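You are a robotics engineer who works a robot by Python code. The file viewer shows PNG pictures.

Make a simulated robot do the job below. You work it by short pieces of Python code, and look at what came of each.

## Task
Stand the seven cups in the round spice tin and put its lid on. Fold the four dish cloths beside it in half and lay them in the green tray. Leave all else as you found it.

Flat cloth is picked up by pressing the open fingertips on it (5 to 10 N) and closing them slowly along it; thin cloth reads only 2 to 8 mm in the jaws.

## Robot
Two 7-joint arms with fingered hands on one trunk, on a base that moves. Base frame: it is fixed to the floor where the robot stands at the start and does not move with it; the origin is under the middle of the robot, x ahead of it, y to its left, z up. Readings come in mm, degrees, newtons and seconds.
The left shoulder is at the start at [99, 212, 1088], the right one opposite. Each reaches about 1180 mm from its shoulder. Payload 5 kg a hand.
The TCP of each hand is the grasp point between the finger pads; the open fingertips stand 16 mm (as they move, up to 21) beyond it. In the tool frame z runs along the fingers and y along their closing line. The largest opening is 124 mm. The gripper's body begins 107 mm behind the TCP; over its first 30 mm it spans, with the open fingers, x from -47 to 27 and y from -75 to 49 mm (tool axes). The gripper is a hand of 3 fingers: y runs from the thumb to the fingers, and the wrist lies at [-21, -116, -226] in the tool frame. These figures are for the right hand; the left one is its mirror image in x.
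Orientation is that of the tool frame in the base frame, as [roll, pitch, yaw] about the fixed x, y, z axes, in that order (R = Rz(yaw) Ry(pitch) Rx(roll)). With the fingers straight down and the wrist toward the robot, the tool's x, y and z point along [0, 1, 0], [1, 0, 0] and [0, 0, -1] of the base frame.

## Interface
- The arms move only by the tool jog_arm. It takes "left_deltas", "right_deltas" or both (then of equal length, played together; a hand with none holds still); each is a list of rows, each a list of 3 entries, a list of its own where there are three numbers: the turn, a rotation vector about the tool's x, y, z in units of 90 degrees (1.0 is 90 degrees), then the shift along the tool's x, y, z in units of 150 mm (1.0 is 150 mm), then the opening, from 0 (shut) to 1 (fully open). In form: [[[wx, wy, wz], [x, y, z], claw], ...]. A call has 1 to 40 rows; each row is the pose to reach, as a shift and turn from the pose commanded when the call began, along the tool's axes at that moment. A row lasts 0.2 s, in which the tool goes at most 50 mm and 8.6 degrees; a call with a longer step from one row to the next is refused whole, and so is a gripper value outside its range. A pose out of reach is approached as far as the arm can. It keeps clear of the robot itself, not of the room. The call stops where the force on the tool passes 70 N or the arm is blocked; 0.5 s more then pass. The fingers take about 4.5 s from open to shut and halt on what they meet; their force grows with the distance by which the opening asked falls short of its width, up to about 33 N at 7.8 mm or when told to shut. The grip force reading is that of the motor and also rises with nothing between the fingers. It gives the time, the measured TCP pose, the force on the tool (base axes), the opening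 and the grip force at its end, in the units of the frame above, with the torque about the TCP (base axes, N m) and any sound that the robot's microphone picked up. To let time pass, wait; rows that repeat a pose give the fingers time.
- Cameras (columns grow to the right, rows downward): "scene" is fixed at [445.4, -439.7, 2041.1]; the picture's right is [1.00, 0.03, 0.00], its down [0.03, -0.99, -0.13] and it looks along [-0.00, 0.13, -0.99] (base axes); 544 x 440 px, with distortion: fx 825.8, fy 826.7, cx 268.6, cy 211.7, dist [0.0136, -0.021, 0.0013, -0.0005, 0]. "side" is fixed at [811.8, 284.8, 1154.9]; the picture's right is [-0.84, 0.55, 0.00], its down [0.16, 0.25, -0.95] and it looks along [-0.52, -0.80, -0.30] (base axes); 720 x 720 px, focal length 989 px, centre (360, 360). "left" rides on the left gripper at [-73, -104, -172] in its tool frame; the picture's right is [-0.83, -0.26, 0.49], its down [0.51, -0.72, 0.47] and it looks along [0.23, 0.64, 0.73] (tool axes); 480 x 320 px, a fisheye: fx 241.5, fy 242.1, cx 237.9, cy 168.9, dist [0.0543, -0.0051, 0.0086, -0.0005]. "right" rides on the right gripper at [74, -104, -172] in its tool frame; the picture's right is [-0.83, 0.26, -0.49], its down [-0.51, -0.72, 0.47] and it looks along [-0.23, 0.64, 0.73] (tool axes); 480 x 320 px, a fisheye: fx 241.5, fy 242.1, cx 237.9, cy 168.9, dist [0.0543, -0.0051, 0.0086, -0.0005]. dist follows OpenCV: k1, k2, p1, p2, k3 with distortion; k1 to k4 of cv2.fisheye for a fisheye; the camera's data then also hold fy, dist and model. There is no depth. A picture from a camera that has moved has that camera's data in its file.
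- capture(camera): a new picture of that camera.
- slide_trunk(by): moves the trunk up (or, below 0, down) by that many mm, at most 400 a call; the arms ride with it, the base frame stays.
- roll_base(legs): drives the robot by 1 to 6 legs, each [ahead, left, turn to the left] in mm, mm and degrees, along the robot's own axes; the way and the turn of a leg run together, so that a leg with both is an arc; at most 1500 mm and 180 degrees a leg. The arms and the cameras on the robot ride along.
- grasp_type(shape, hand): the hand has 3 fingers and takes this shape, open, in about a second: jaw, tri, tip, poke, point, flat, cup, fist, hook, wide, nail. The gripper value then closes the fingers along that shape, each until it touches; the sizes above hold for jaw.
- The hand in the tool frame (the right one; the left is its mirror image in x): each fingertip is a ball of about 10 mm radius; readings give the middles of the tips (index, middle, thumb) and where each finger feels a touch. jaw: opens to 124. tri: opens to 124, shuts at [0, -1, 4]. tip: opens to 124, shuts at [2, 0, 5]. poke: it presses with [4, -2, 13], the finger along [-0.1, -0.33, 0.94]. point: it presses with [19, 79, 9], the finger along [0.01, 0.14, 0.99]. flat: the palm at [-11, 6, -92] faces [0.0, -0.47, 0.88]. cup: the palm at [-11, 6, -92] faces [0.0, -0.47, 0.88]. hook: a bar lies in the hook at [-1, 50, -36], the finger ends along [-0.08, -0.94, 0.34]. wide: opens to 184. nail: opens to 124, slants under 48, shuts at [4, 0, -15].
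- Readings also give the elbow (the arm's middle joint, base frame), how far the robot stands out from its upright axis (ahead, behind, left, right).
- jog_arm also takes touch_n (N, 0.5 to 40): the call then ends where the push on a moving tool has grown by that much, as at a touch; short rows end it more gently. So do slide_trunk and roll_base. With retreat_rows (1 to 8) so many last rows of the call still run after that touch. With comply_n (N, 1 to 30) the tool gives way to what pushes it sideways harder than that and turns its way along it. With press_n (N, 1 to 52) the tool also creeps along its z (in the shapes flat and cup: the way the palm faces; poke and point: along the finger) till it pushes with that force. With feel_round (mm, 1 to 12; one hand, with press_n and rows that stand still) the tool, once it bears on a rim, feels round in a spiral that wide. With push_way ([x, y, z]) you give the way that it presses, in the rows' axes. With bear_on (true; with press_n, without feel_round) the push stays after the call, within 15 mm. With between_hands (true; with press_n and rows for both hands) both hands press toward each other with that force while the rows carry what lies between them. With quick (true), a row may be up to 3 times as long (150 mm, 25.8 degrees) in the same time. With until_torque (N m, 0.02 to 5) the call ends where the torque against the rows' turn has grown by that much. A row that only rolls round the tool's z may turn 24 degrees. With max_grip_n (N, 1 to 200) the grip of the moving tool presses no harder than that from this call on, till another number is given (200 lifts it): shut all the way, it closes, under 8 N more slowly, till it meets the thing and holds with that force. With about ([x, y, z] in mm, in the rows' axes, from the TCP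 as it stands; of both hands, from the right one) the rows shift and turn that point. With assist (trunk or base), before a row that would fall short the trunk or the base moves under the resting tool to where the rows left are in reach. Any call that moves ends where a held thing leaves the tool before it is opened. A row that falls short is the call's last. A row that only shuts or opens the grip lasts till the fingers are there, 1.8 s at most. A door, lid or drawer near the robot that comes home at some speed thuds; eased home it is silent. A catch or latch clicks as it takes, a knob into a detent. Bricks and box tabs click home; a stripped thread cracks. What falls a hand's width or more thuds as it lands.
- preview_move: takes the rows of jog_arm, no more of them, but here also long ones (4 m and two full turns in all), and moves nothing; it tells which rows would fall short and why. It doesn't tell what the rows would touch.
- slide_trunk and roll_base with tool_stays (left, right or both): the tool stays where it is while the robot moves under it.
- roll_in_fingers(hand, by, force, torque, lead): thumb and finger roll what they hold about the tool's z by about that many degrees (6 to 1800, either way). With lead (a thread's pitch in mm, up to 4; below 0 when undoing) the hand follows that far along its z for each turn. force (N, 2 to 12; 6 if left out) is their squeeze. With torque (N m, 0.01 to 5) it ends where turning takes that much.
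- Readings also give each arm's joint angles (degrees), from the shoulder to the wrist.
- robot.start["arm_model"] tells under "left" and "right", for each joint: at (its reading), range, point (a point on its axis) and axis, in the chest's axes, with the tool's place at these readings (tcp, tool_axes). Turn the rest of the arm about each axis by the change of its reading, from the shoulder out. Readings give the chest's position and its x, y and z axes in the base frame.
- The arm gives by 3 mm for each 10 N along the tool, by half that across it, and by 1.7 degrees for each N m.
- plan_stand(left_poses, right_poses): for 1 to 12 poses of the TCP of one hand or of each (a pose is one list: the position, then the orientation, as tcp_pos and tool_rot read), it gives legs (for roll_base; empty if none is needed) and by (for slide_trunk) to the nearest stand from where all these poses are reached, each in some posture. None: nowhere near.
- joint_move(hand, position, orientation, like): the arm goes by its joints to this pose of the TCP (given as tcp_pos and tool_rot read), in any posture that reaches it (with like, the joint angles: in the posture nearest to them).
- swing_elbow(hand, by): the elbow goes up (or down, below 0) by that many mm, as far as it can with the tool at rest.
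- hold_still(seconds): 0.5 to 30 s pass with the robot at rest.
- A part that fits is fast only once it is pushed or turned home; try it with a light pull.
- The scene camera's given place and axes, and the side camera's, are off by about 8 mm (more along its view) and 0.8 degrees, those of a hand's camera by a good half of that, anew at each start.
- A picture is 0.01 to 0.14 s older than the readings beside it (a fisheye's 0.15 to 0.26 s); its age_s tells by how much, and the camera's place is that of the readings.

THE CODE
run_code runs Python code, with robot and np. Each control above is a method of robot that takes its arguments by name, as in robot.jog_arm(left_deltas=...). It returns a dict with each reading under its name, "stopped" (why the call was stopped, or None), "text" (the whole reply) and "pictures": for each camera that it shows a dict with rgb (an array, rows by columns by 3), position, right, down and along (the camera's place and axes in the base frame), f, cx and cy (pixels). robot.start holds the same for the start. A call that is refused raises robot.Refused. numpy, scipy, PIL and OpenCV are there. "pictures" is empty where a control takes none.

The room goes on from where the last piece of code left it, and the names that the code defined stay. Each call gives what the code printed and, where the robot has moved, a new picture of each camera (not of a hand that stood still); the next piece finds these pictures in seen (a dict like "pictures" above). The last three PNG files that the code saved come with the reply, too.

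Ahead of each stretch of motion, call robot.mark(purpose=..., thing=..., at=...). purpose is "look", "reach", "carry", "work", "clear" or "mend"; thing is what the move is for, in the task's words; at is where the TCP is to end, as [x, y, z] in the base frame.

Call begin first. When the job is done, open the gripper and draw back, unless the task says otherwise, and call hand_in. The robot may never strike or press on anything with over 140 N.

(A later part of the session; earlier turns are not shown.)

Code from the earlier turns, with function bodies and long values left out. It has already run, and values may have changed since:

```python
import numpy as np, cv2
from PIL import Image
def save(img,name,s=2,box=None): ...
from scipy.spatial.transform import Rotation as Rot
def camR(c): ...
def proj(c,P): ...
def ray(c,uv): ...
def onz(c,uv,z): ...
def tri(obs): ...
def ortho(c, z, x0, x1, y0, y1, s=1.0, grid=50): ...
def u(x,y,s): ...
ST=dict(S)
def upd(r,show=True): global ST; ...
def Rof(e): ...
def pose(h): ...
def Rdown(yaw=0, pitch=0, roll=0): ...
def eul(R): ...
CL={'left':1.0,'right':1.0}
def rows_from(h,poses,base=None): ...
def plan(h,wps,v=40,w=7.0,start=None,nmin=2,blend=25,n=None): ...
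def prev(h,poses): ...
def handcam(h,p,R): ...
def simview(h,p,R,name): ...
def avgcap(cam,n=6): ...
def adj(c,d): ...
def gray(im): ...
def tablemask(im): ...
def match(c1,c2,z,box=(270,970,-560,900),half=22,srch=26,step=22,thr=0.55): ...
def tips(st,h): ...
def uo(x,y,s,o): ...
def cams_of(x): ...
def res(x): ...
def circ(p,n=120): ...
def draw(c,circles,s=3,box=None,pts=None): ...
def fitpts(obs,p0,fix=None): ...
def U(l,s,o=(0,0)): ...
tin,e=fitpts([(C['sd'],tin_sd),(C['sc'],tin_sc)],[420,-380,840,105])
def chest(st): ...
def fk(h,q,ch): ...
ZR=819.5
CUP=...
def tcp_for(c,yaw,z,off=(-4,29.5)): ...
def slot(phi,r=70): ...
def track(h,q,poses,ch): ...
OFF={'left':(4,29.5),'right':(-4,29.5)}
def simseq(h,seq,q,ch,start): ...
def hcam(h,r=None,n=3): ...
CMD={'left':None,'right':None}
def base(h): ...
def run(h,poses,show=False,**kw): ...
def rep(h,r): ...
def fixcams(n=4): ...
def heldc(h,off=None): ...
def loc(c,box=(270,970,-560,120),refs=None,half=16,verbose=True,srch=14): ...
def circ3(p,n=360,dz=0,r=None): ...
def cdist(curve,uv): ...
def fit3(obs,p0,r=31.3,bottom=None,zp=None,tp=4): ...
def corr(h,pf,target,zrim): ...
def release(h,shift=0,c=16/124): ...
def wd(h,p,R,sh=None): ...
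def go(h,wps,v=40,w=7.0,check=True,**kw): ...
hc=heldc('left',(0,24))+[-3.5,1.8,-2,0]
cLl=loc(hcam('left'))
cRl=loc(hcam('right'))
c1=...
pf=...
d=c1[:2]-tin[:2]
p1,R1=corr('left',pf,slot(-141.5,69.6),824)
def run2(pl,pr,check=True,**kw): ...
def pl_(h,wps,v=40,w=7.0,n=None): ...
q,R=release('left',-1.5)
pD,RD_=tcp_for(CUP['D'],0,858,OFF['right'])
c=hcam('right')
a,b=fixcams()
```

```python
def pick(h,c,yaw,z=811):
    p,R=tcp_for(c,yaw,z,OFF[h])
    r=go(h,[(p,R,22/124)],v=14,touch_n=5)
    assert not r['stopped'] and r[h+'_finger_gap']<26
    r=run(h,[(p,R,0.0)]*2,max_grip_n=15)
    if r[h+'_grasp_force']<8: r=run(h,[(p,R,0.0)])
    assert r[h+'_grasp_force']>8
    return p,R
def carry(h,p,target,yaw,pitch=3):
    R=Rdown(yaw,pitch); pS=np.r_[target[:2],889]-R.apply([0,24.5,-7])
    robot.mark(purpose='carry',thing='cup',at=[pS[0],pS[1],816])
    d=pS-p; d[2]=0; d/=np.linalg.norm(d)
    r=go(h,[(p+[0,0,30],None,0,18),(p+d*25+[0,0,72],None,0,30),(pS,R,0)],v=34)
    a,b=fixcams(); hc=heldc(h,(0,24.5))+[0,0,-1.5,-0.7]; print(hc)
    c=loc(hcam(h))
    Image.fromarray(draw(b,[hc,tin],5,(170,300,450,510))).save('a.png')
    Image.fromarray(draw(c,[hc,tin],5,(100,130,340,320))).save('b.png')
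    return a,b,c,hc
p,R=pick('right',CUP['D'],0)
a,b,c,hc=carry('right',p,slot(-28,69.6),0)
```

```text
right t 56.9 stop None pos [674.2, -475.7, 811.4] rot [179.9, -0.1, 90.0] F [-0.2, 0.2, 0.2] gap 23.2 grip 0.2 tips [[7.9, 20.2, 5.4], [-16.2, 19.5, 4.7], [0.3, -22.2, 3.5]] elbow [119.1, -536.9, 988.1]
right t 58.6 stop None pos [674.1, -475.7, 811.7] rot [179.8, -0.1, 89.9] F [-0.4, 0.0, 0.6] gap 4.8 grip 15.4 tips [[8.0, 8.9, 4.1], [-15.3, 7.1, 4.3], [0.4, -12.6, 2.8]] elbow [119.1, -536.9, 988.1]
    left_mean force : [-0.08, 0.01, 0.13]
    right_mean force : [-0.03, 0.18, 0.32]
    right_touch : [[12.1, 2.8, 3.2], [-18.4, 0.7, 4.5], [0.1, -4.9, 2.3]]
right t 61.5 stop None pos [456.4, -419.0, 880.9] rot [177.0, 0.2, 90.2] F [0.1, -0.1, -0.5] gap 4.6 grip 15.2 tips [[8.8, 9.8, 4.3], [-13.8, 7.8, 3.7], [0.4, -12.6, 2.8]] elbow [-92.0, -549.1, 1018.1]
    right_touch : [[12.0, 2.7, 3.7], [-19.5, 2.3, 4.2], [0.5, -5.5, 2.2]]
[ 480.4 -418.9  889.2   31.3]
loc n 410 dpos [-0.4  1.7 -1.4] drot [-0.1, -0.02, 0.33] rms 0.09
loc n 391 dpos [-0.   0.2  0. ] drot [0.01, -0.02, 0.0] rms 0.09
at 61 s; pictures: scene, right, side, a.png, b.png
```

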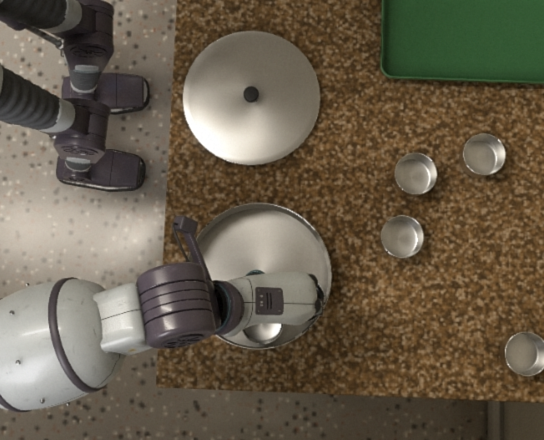

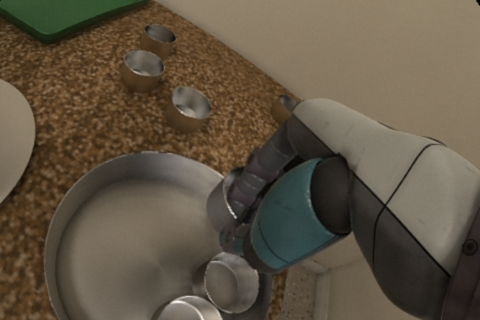

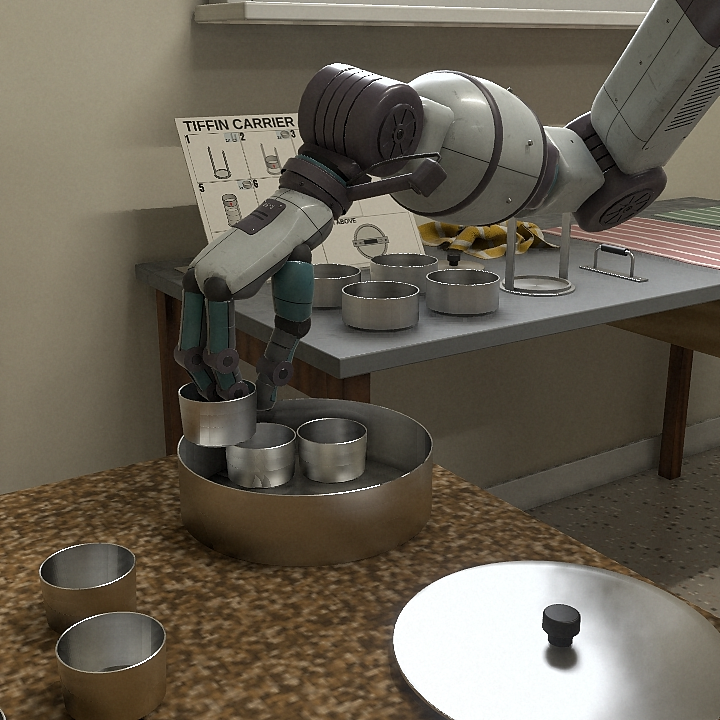

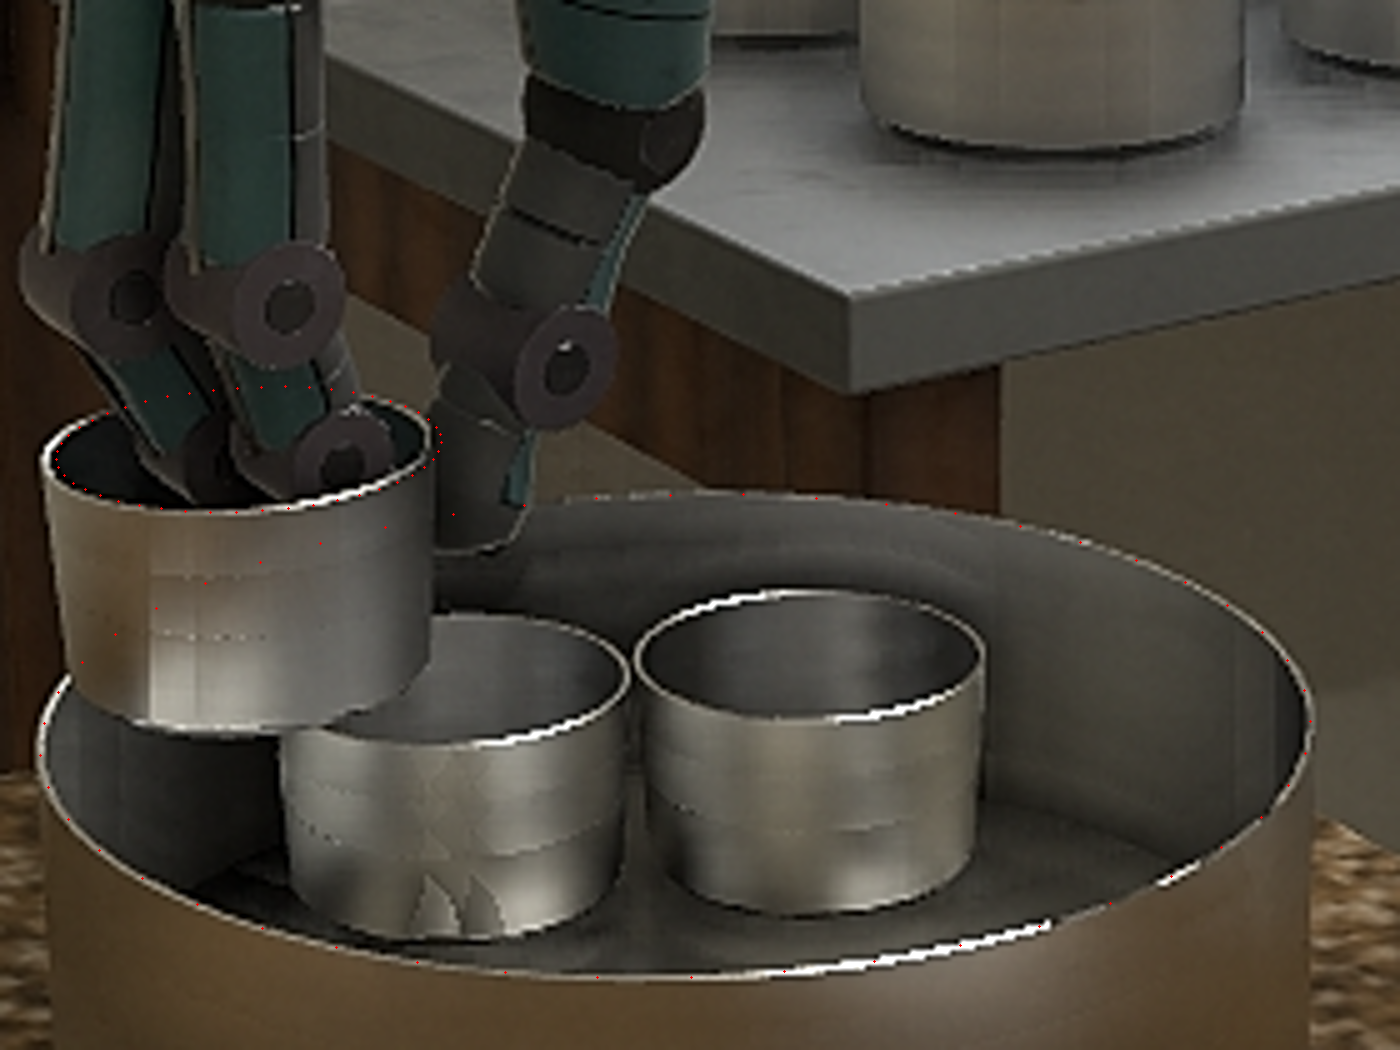

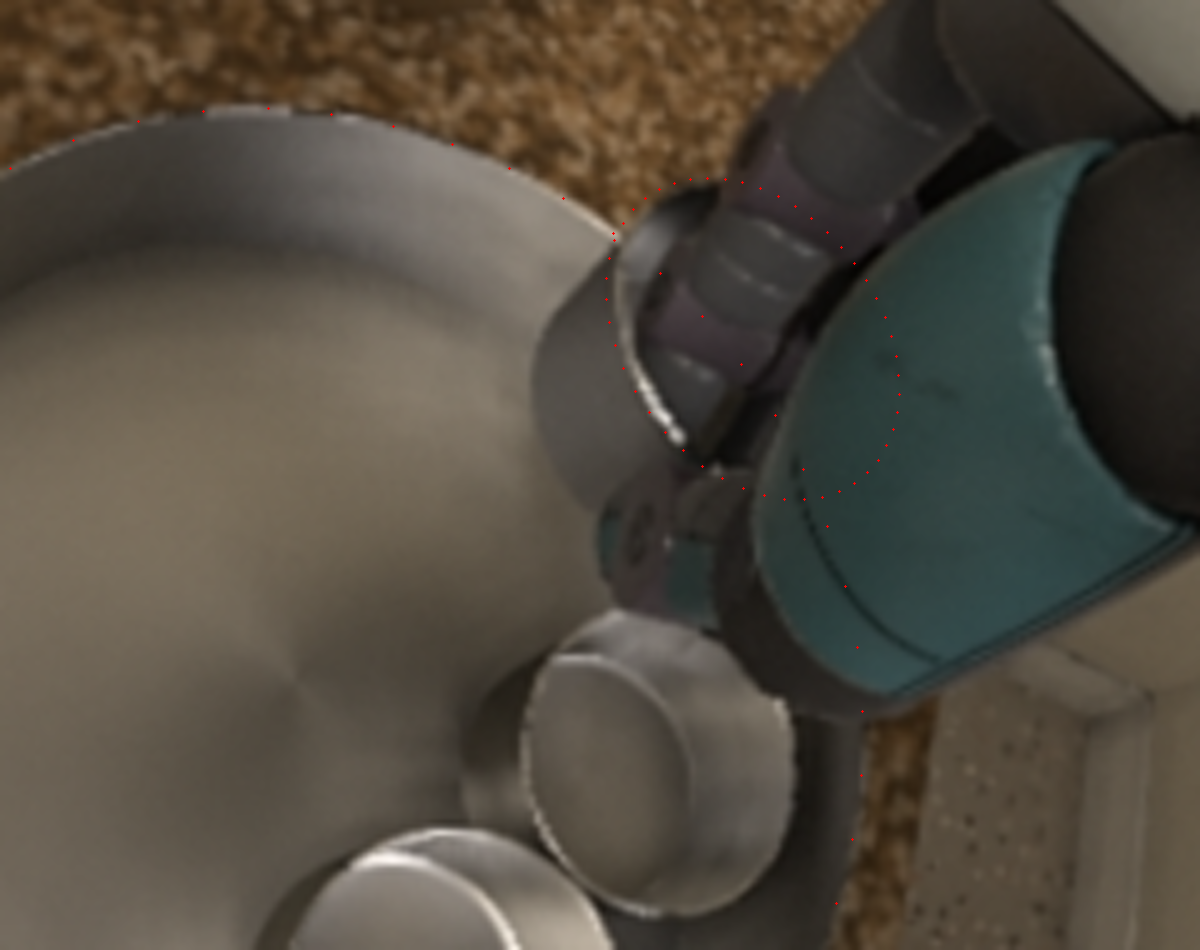

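```python
pf=fit3([(c,U([(712,186),(665,198),(630,232),(621,290),(630,350),(652,402),(680,438),(718,472)],5,(100,130))),
 (b,U([(46,460),(70,428),(105,410),(70,490),(140,509),(230,513),(320,501),(400,472),(430,440),(405,408),(370,397)],5,(170,300)))],hc)
print('tool frame',pose('right')[1].inv().apply(pf[:3]-pose('right')[0]))
c2=fit3([(b,U([(637,660),(670,618),(740,596),(820,589),(900,598),(960,621),(984,655),(955,690),(880,714),(790,718),(710,708),(655,684)],5,(170,300)))],np.r_[slot(-141.5),824],tp=0.1,zp=(824,0.05))
PL=[c1[:2],c2[:2]]
def corr(h,pf,target,zrim,dyaw=0):
    p,R=base(h); D=Rot.from_euler('z',dyaw,degrees=True)*Rot.from_rotvec([pf[3],pf[4],0],degrees=True).inv()
    return np.r_[target[:2],zrim]+D.apply(p-pf[:3]),D*R
def thumbclear(p,R):
    for y in(-12.5,-20):
        t=(p+R.apply([0,y,3]))[:2]
        print('thumb y',y,'clear',[round(np.linalg.norm(t-k)-31.8-11.4,1) for k in PL],'wall',round(104.5-np.linalg.norm(t-tin[:2])-11.4,1))
def place(h,pf,target,dyaw=0,zrim=824):
    print('cup gaps',[round(np.linalg.norm(target-k)-63.6,1) for k in PL])
    p1,R1=corr(h,pf,target,zrim,dyaw); thumbclear(p1,R1)
    pm,Rm=corr(h,pf,target,zrim+58,dyaw*0.35); pn,Rn=corr(h,pf,target,zrim+35,dyaw)
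    r=go(h,[(pm,Rm,0),(pn,Rn,0),(p1+[0,0,-4],R1,0)],v=8,w=5,touch_n=3)
    a,b=fixcams()
    Image.fromarray(draw(b,[np.r_[target,zrim,31.3],tin],5,(170,330,450,540))).save('a.png')
    return r
r=place('right',pf,slot(-28,69.6),-22)
```

```text
rim [ 481.1 -421.5  888.6    0.1    0.9   31.3] bottom [ 480.5 -421.4  849.1] rms 0.42
tool frame [-2.6 25.1 -6.4]
rim [ 365.2 -429.6  824.    -0.     0.    31.3] bottom [ 365.2 -429.6  784.5] rms 0.35
cup gaps [np.float64(2.2), np.float64(51.8)]
thumb y -12.5 clear [np.float64(13.2), np.float64(42.3)] wall 60.7
thumb y -20 clear [np.float64(13.6), np.float64(36.7)] wall 68.1
right t 65.3 stop stopped in row 12 (right hand): the force on the tool changed by as much as was asked; the commanded pose now lies on the row's line, as far along as the tool got pos [458.9, -407.3, 815.5] rot [176.0, 0.3, 68.2] F [0.0, 0.1, 0.6] gap 4.6 grip 14.6 tips [[8.8, 9.8, 4.3], [-15.1, 7.3, 4.0], [0.4, -12.6, 2.8]] elbow [-97.1, -449.9, 939.0]
    right_touch : [[12.9, 2.3, 4.2], [-19.1, 2.2, 3.7], [-0.3, -5.5, 2.3]]
    stopped in row 12 (right hand) : the force on the tool changed by as much as was asked; the commanded pose now lies on the row's line, as far along as the tool got
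at 65 s; pictures: scene, right, side, a.png
```

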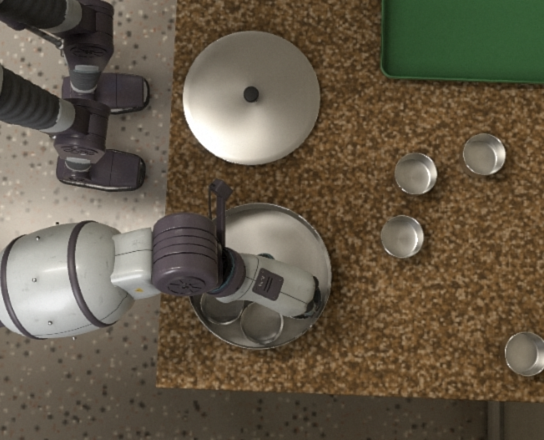

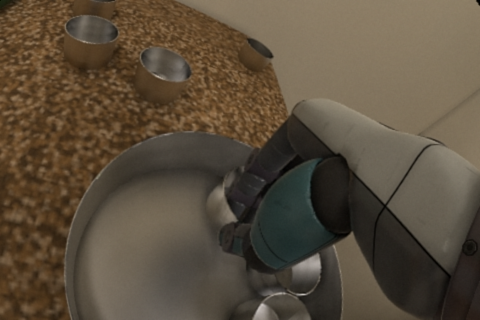

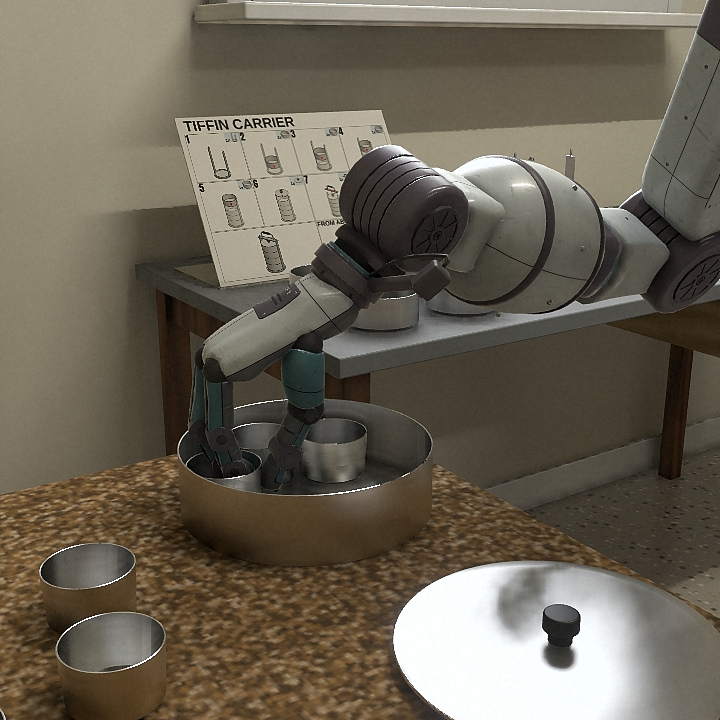

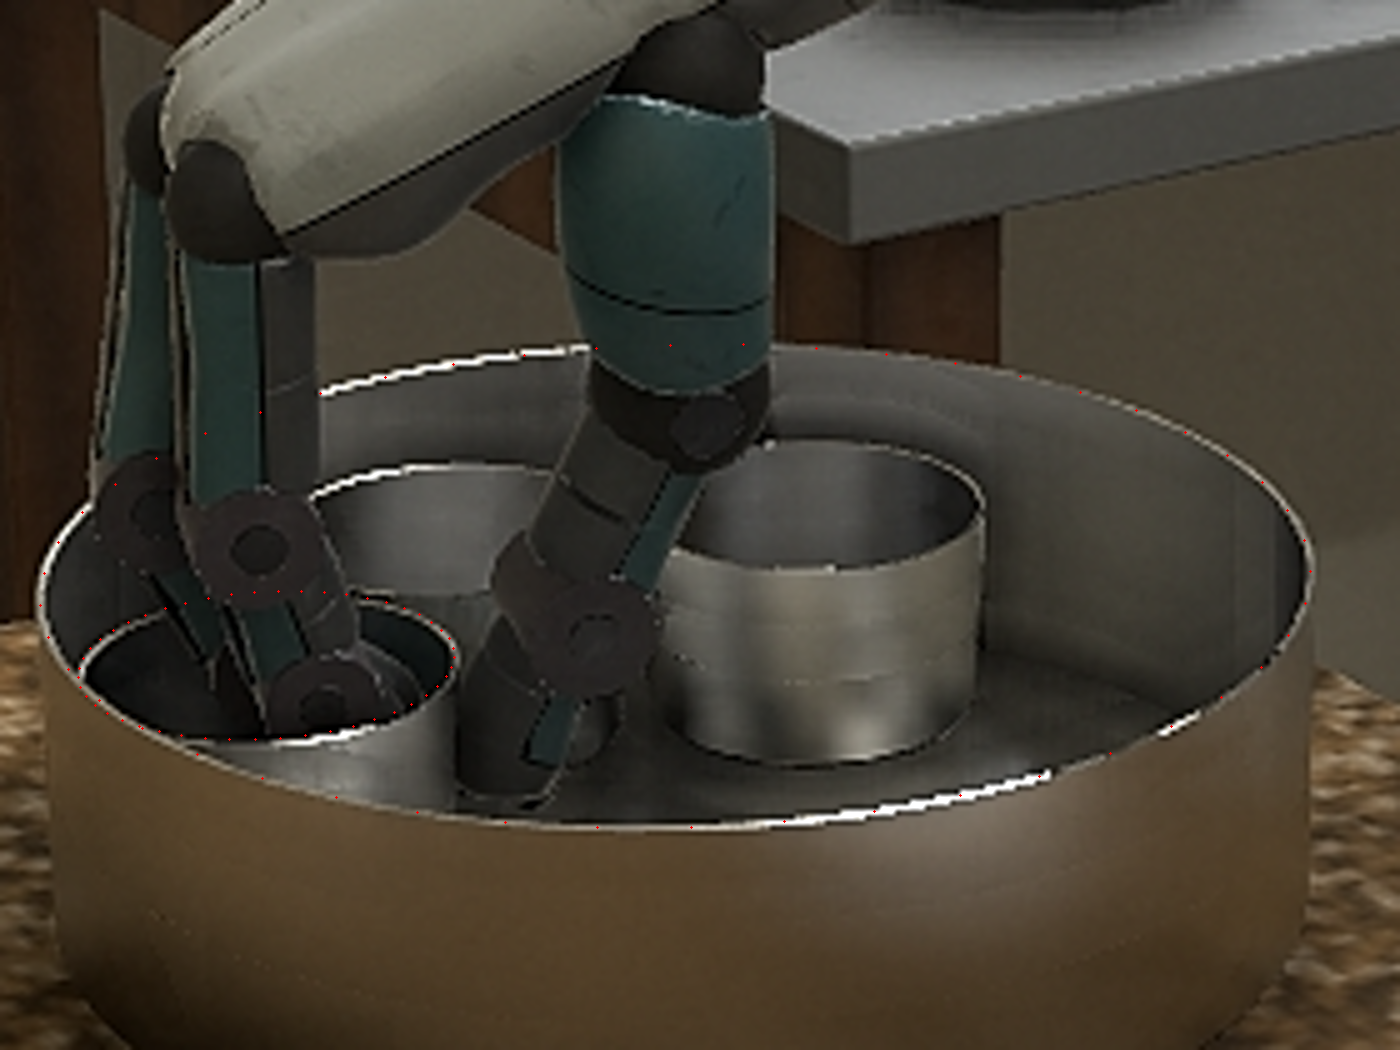

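```python
def nextcup(h,c,yaw,shift=-1.5,c0=16/124):
    robot.mark(purpose='clear',thing='cup',at=(base(h)[0]+[0,0,70]).tolist())
    q,R=release(h,shift,c0)
    p,Rn=tcp_for(c,yaw,845,OFF[h]); d=p-q; d[2]=0; d/=np.linalg.norm(d)
    robot.mark(purpose='reach',thing='cup',at=[p[0],p[1],811])
    r=go(h,[(q+[0,0,35],None,c0,18),(q+[0,0,65]+d*10,None,c0,28),(p+[0,0,28]-d*15,Rn,22/124),(p,Rn,22/124,20)],v=42)
    cc=hcam(h); a,b=fixcams()
    return cc,a,b
cc,a,b=nextcup('right',CUP['E'],5)
Image.fromarray(draw(cc,[np.r_[CUP['E'],ZR,31.3]],4,(130,100,350,320),pts=tips(ST,'right'))).save('a.png')
Image.fromarray(draw(b,[np.r_[slot(-28,69.6),824,31.3],tin],5,(170,380,450,540))).save('b.png')
```

```text
right t 66.9 stop None pos [456.5, -407.2, 815.6] rot [176.0, 0.3, 68.2] F [0.0, 0.0, -0.1] gap 18.1 grip 0.0 tips [[9.2, 17.6, 3.7], [-16.5, 17.1, 4.7], [-0.2, -19.0, 3.8]] elbow [-100.1, -450.0, 940.1]
right t 70.4 stop None pos [787.1, -489.2, 845.4] rot [180.0, -0.2, 94.7] F [-0.3, 0.1, 0.0] gap 23.4 grip 0.1 tips [[9.2, 19.8, 4.3], [-16.1, 19.9, 5.3], [0.1, -20.6, 2.7]] elbow [236.1, -501.0, 1003.1]
at 70 s; pictures: scene, right, side, a.png, b.png
```

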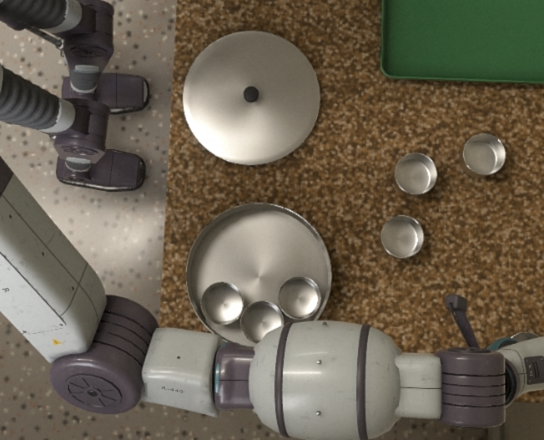

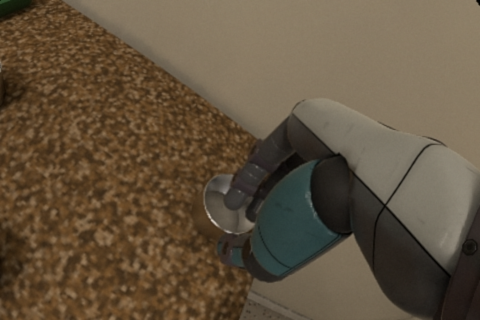

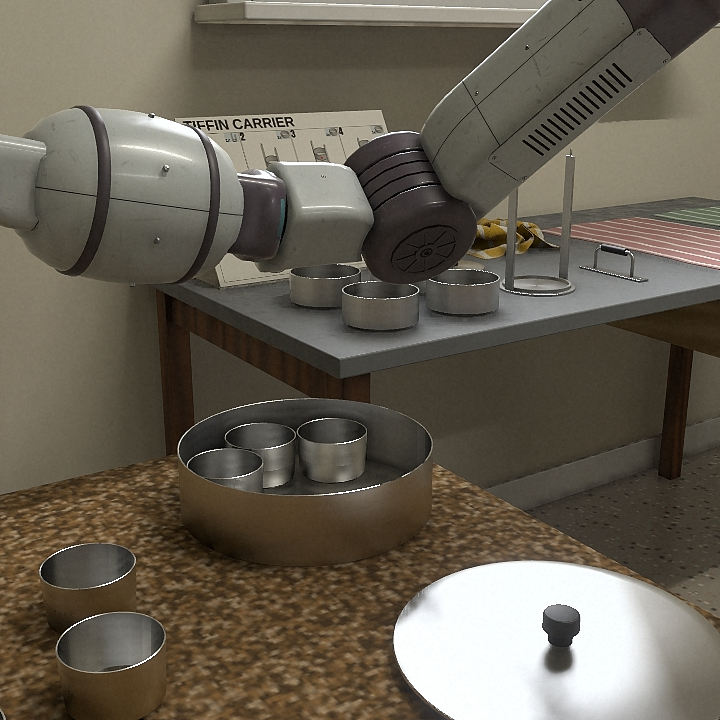

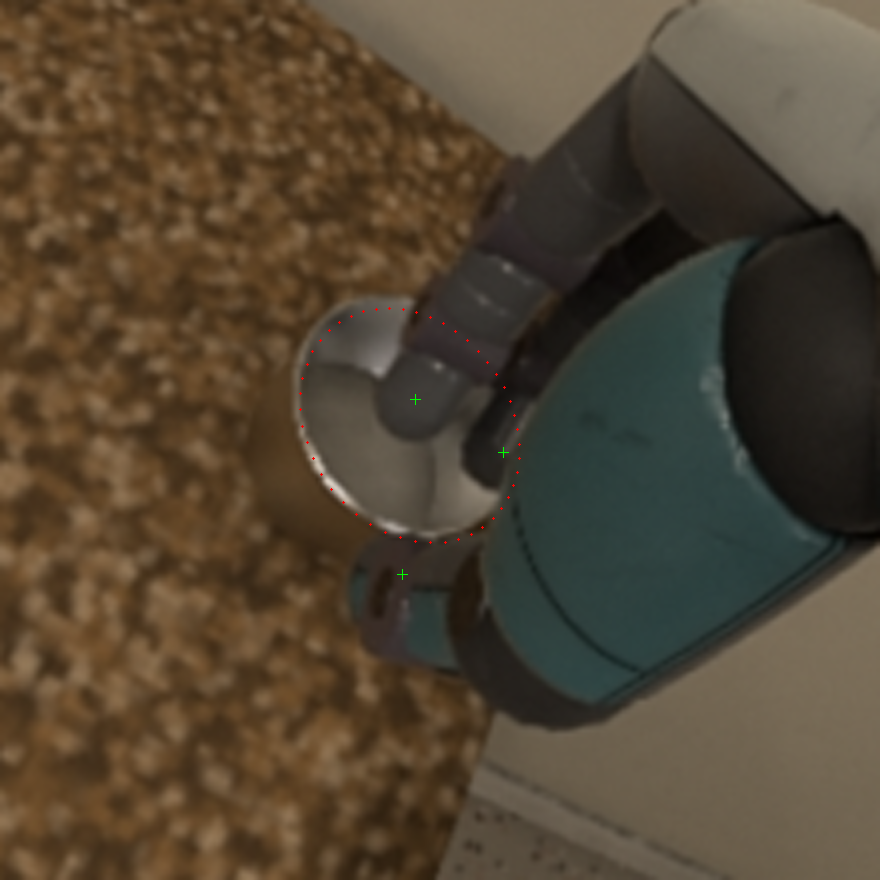

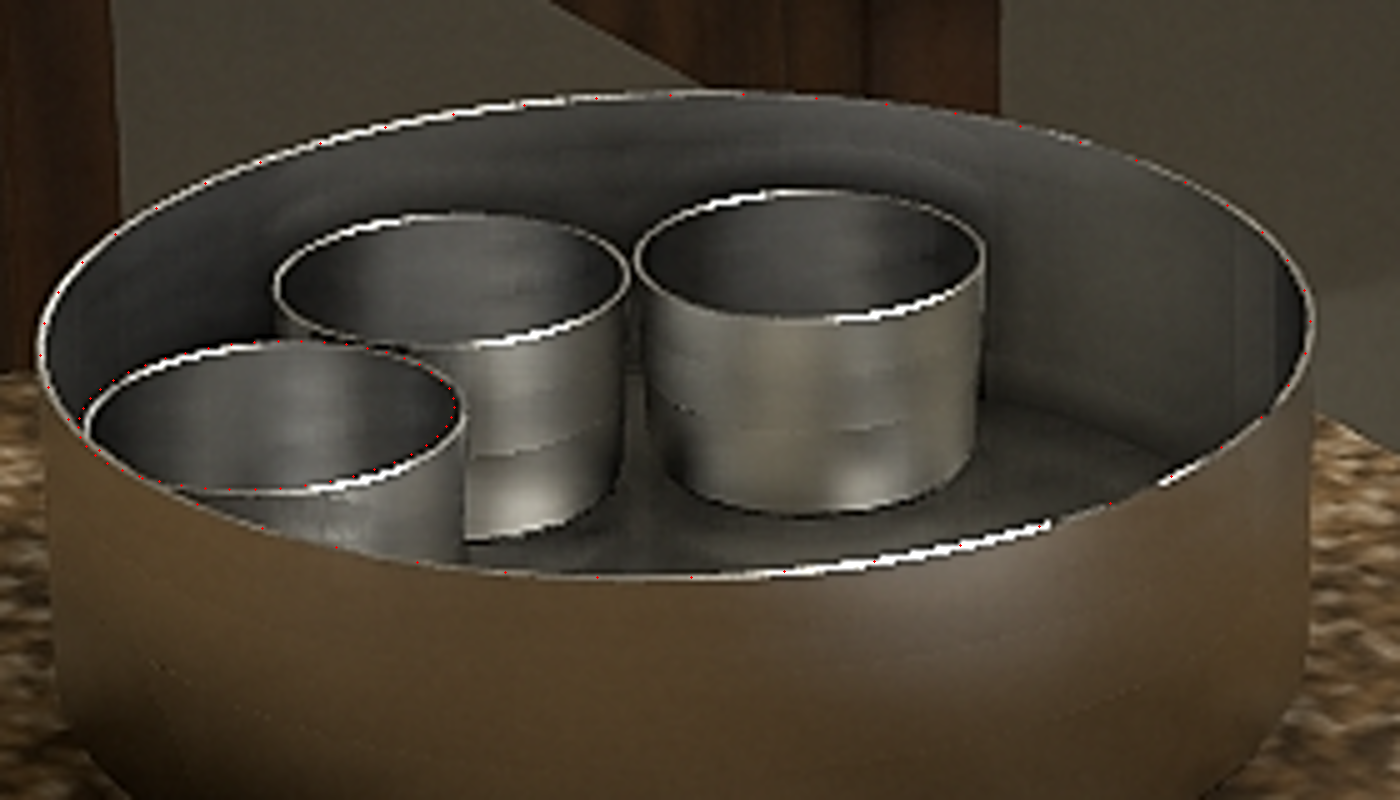

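```python
c3=fit3([(b,U([(87,425),(120,385),(200,354),(290,341),(380,350),(440,375),(465,412),(440,447),(370,478),(280,493),(190,490)],5,(170,380)))],np.r_[slot(-28),824],tp=0.1,zp=(824,0.05))
PL.append(c3[:2]); 
def pol(c): d=c[:2]-tin[:2]; return round(float(np.hypot(*d)),1),round(float(np.degrees(np.arctan2(d[1],d[0]))),1)
print([pol(k) for k in PL])
p,R=pick('right',CUP['E']+[1,1],5)
T4=slot(29.5,70)
a,b,c,hc=carry('right',p,T4+[0,2],20,3.5)
```

```text
rim [ 479.4 -416.9  824.    -0.     0.    31.3] bottom [ 479.4 -416.9  784.5] rms 0.36
[(69.0, -84.7), (68.6, -141.2), (67.9, -26.6)]
right t 72.3 stop None pos [788.0, -487.7, 811.4] rot [180.0, -0.2, 94.7] F [-0.2, 0.2, 0.1] gap 23.4 grip 0.1 tips [[9.2, 19.8, 4.3], [-16.1, 19.9, 5.3], [0.1, -20.6, 2.7]] elbow [234.1, -492.1, 995.0]
right t 74.0 stop None pos [788.0, -487.6, 811.1] rot [179.9, -0.2, 94.7] F [-0.1, 0.6, 0.6] gap 1.6 grip 14.6 tips [[8.2, 10.0, 4.8], [-15.8, 7.5, 5.5], [-0.3, -11.8, 3.2]] elbow [234.1, -492.1, 995.0]
    left_mean force : [-0.03, 0.01, -0.06]
    right_mean force : [-0.16, 0.09, 0.39]
    right_touch : [[12.2, 4.2, 4.4], [-18.4, 0.8, 6.2], [-0.9, -5.3, 2.6]]
right t 77.5 stop None pos [456.1, -358.6, 881.4] rot [176.3, -0.1, 109.7] F [0.0, -0.1, -0.7] gap 2.2 grip 14.9 tips [[8.2, 10.0, 4.8], [-15.4, 7.9, 5.6], [-0.3, -11.8, 3.2]] elbow [-74.1, -549.0, 1011.0]
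    right_touch : [[12.3, 3.7, 3.9], [-18.5, 1.4, 5.3], [-0.9, -4.2, 2.3]]
[ 478.6 -350.6  890.    31.3]
loc n 337 dpos [ 5.6  0.2 -2. ] drot [0.18, -0.03, 0.03] rms 0.1
loc n 331 dpos [-0.  0.  0.] drot [0.01, -0.0, -0.0] rms 0.12
at 78 s; pictures: scene, right, side, a.png, b.png
```

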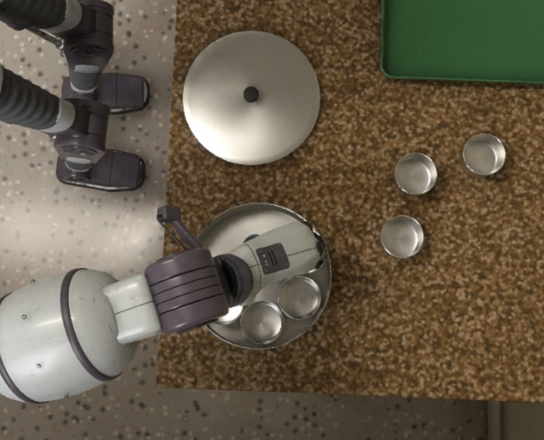

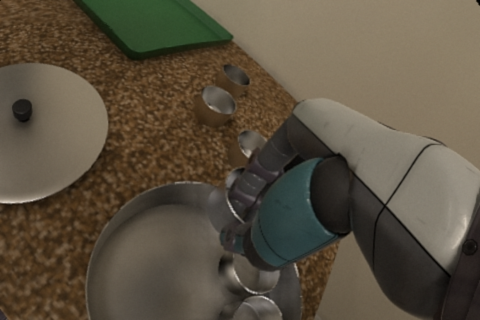

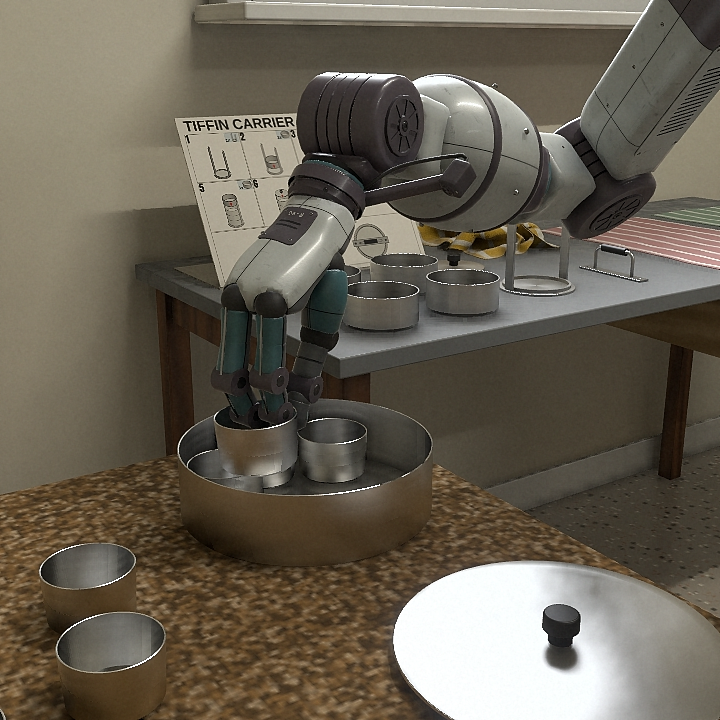

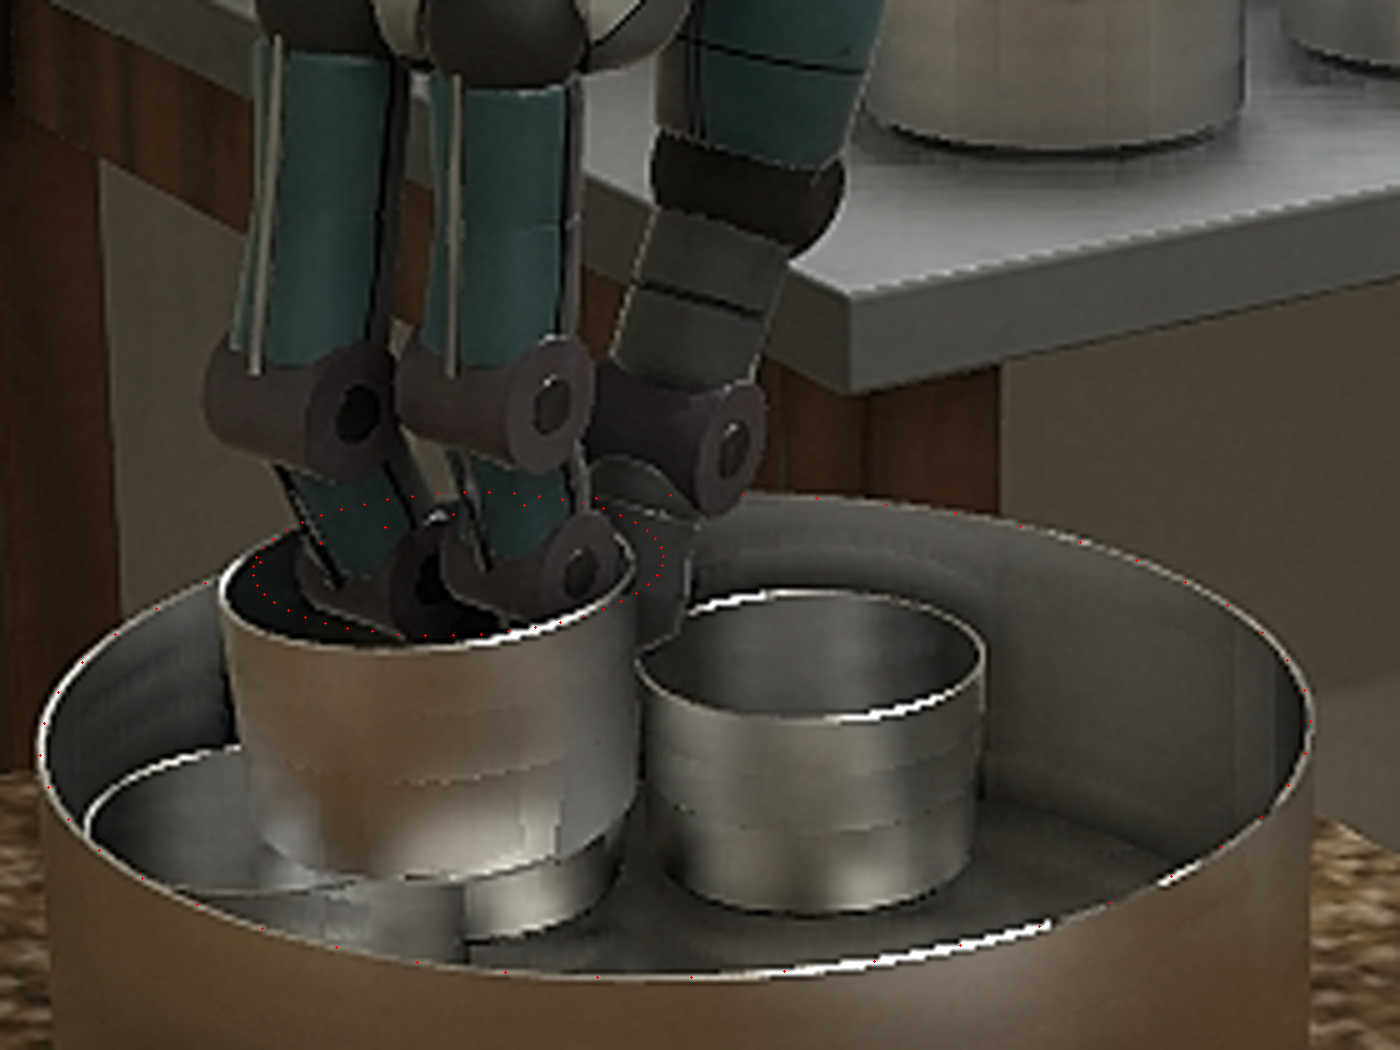

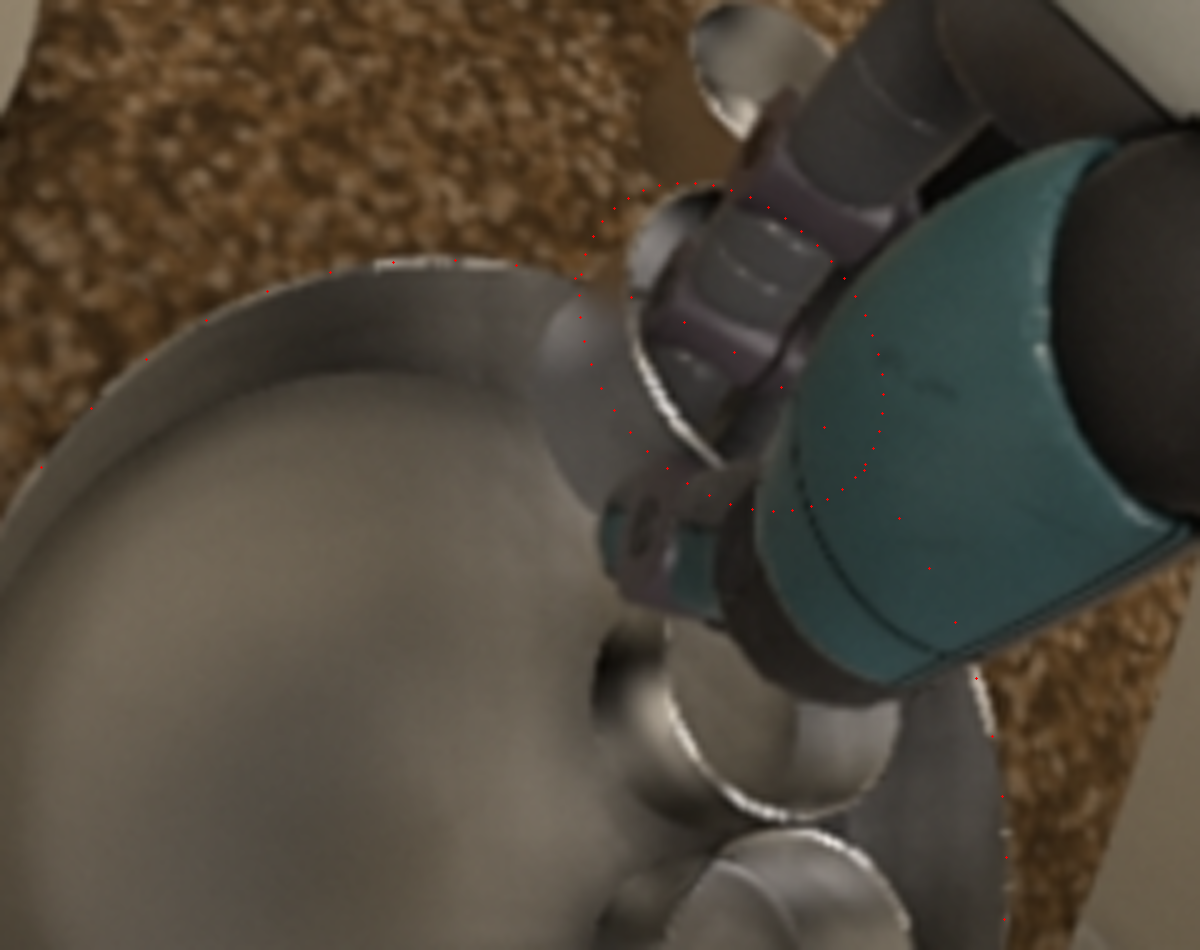

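```python
pf=fit3([(c,U([(718,188),(675,198),(642,228),(630,280),(636,340),(652,385),(680,428),(720,466)],5,(100,130))),
 (b,U([(222,590),(245,555),(290,530),(250,622),(320,644),(410,648),(500,638),(580,612),(625,580),(632,558),(615,530)],5,(170,300)))],hc)
print('tool frame',pose('right')[1].inv().apply(pf[:3]-pose('right')[0]),T4,ST['robot x, y, heading'],ST['chest position'],ST['right_joint angles'])
```

```text
rim [ 483.8 -354.   888.9    1.6    6.1   31.3] bottom [ 479.6 -352.9  849.7] rms 3.5
tool frame [-5.  28.1 -5.7] [ 479.6 -352. ] [-0.6, -1.6, 0.1] [20.9, -0.1, 1337.9] [-8.7, 43.8, 14.5, 132.8, 46.9, -63.9, 0.9]
at 78 s; pictures: none, as the robot has not moved
```

```python
a,b=fixcams(); c0=hcam('right'); c=loc(c0)
oc=U([(718,188),(675,198),(642,228),(630,280),(636,340),(652,385),(680,428),(720,466)],5,(100,130))
ob=U([(222,590),(245,555),(290,530),(250,622),(320,644),(410,648),(500,638),(580,612),(625,580),(632,558),(615,530)],5,(170,300))
print(cdist(proj(c,circ3(pf)),oc),cdist(proj(b,circ3(pf)),ob))
pf=fit3([(c,oc),(b,ob)],np.r_[hc[:3]+[5,-3,-1]])
print(cdist(proj(c,circ3(pf)),oc),cdist(proj(b,circ3(pf)),ob))
def drawfit(c,pf,s,box): return draw(c,[],s,box,pts=np.r_[circ3(pf,24),circ3(pf,24,dz=-38.5,r=29.3)])
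Image.fromarray(drawfit(b,pf,8,(200,390,320,490))).save('a.png')
Image.fromarray(drawfit(c,pf,8,(190,150,290,250))).save('b.png')
```

```text
loc n 337 dpos [ 5.6  0.2 -2. ] drot [0.18, -0.03, 0.03] rms 0.1
loc n 331 dpos [-0.   0.   0.1] drot [0.01, -0.0, -0.0] rms 0.12
[ 0.4 -1.3 -2.3 -2.7 -1.8 -0.9 -0.5 -0.4] [-1.3 -0.3 -0.4 -2.7 -1.4  0.   1.7  3.   3.7  2.8 -0.5]
rim [ 483.8 -354.   888.9    1.6    6.1   31.3] bottom [ 479.6 -352.9  849.7] rms 3.49
[ 0.4 -1.3 -2.3 -2.7 -1.8 -0.9 -0.5 -0.4] [-1.3 -0.3 -0.4 -2.7 -1.4  0.   1.7  3.   3.7  2.8 -0.5]
at 78 s; pictures: a.png, b.png
```

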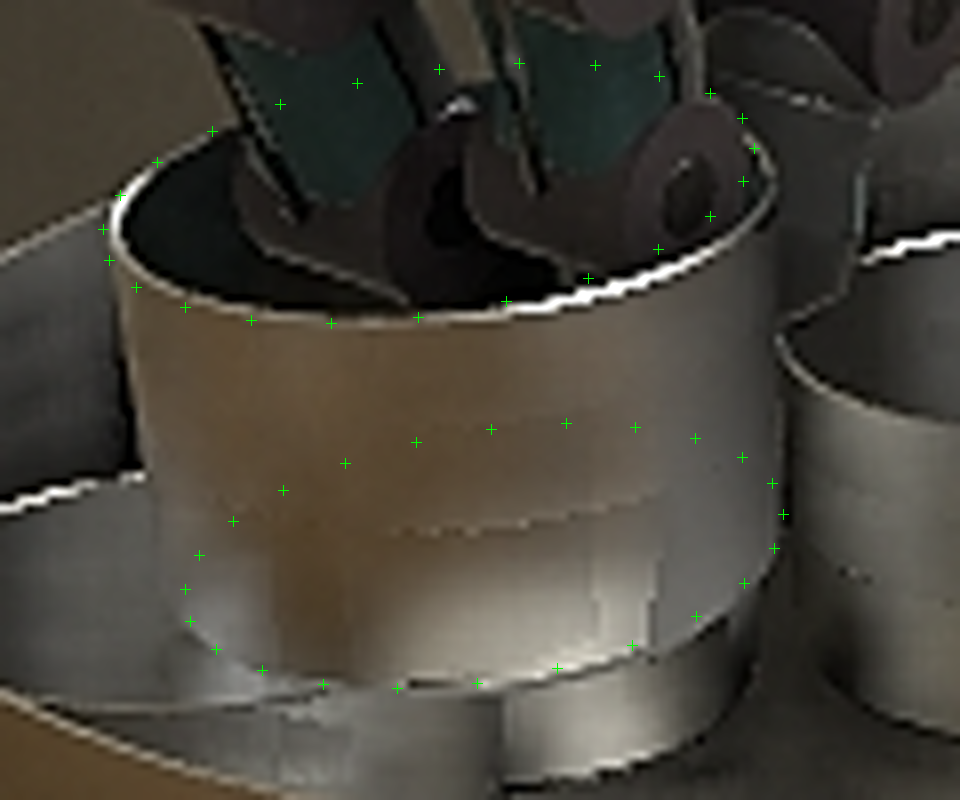

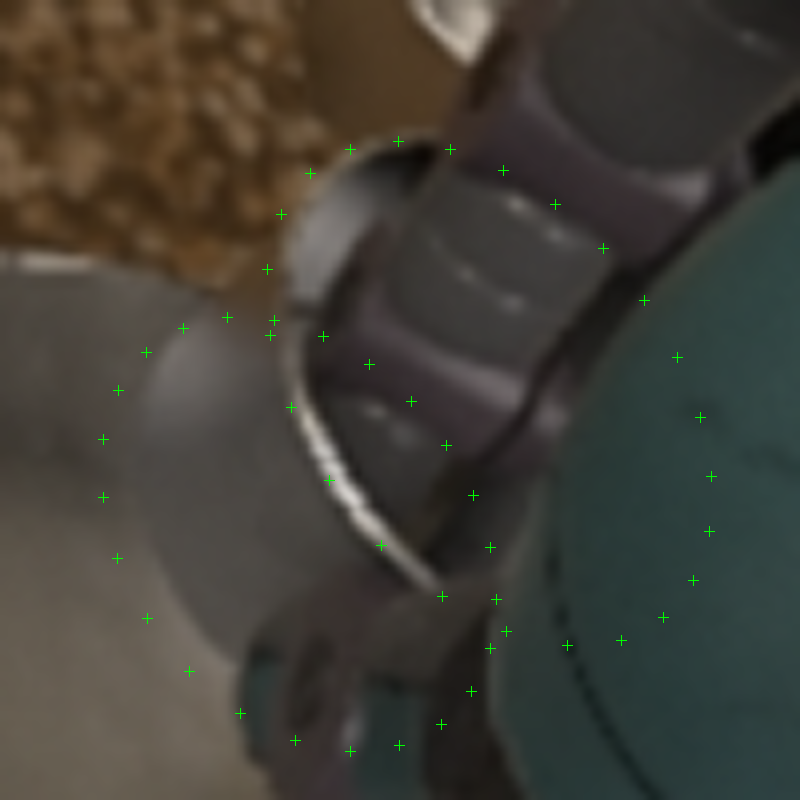

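```python
def fit3(obs,p0,r=31.3,bottom=None,zp=None,tp=4):
    def f(x):
        p=np.r_[x,r]; o=[cdist(proj(c,circ3(p,720)),uv)/0.5 for c,uv in obs]
        if bottom: o+= [cdist(proj(c,circ3(p,720,dz=-38.5,r=29.3)),uv)/1.0 for c,uv in bottom]
        o.append(x[3:5]/tp)
        if zp: o.append(np.array([(x[2]-zp[0])/zp[1]]))
        return np.concatenate(o)
    x=np.r_[p0[:3],0,0].astype(float)
    for it in range(25):
        r0=f(x); J=np.stack([(f(x+0.1*e)-f(x-0.1*e))/0.2 for e in np.eye(5)],1)
        w=1/(1+(r0/2)**2)**0.25 if it>8 else np.ones_like(r0)
        x=x-0.8*np.linalg.lstsq(J*w[:,None],r0*w,rcond=None)[0]
    p=np.r_[x,r]; print('rim',p,'bottom',circ3(p,dz=-39.5).mean(0),'rms',np.std(f(x)).round(2)); return p
pf=fit3([(c,oc),(b,np.r_[ob,U([(458,103)],8,(200,390))])],hc,bottom=[(c,U([(140,400),(133,480),(160,570),(215,645)],8,(190,150))),(b,U([(420,684),(540,676),(650,648),(730,612)],8,(200,390)))])
print('tool frame',pose('right')[1].inv().apply(pf[:3]-pose('right')[0]))
Image.fromarray(drawfit(b,pf,8,(200,390,320,490))).save('a.png')
Image.fromarray(drawfit(c,pf,8,(190,150,290,250))).save('b.png')
```

```text
rim [ 484.2 -354.1  888.5    1.6    4.2   31.3] bottom [ 481.2 -353.   849.2] rms 3.25
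tool frame [-5.3 28.3 -5.3]
at 78 s; pictures: a.png, b.png
```

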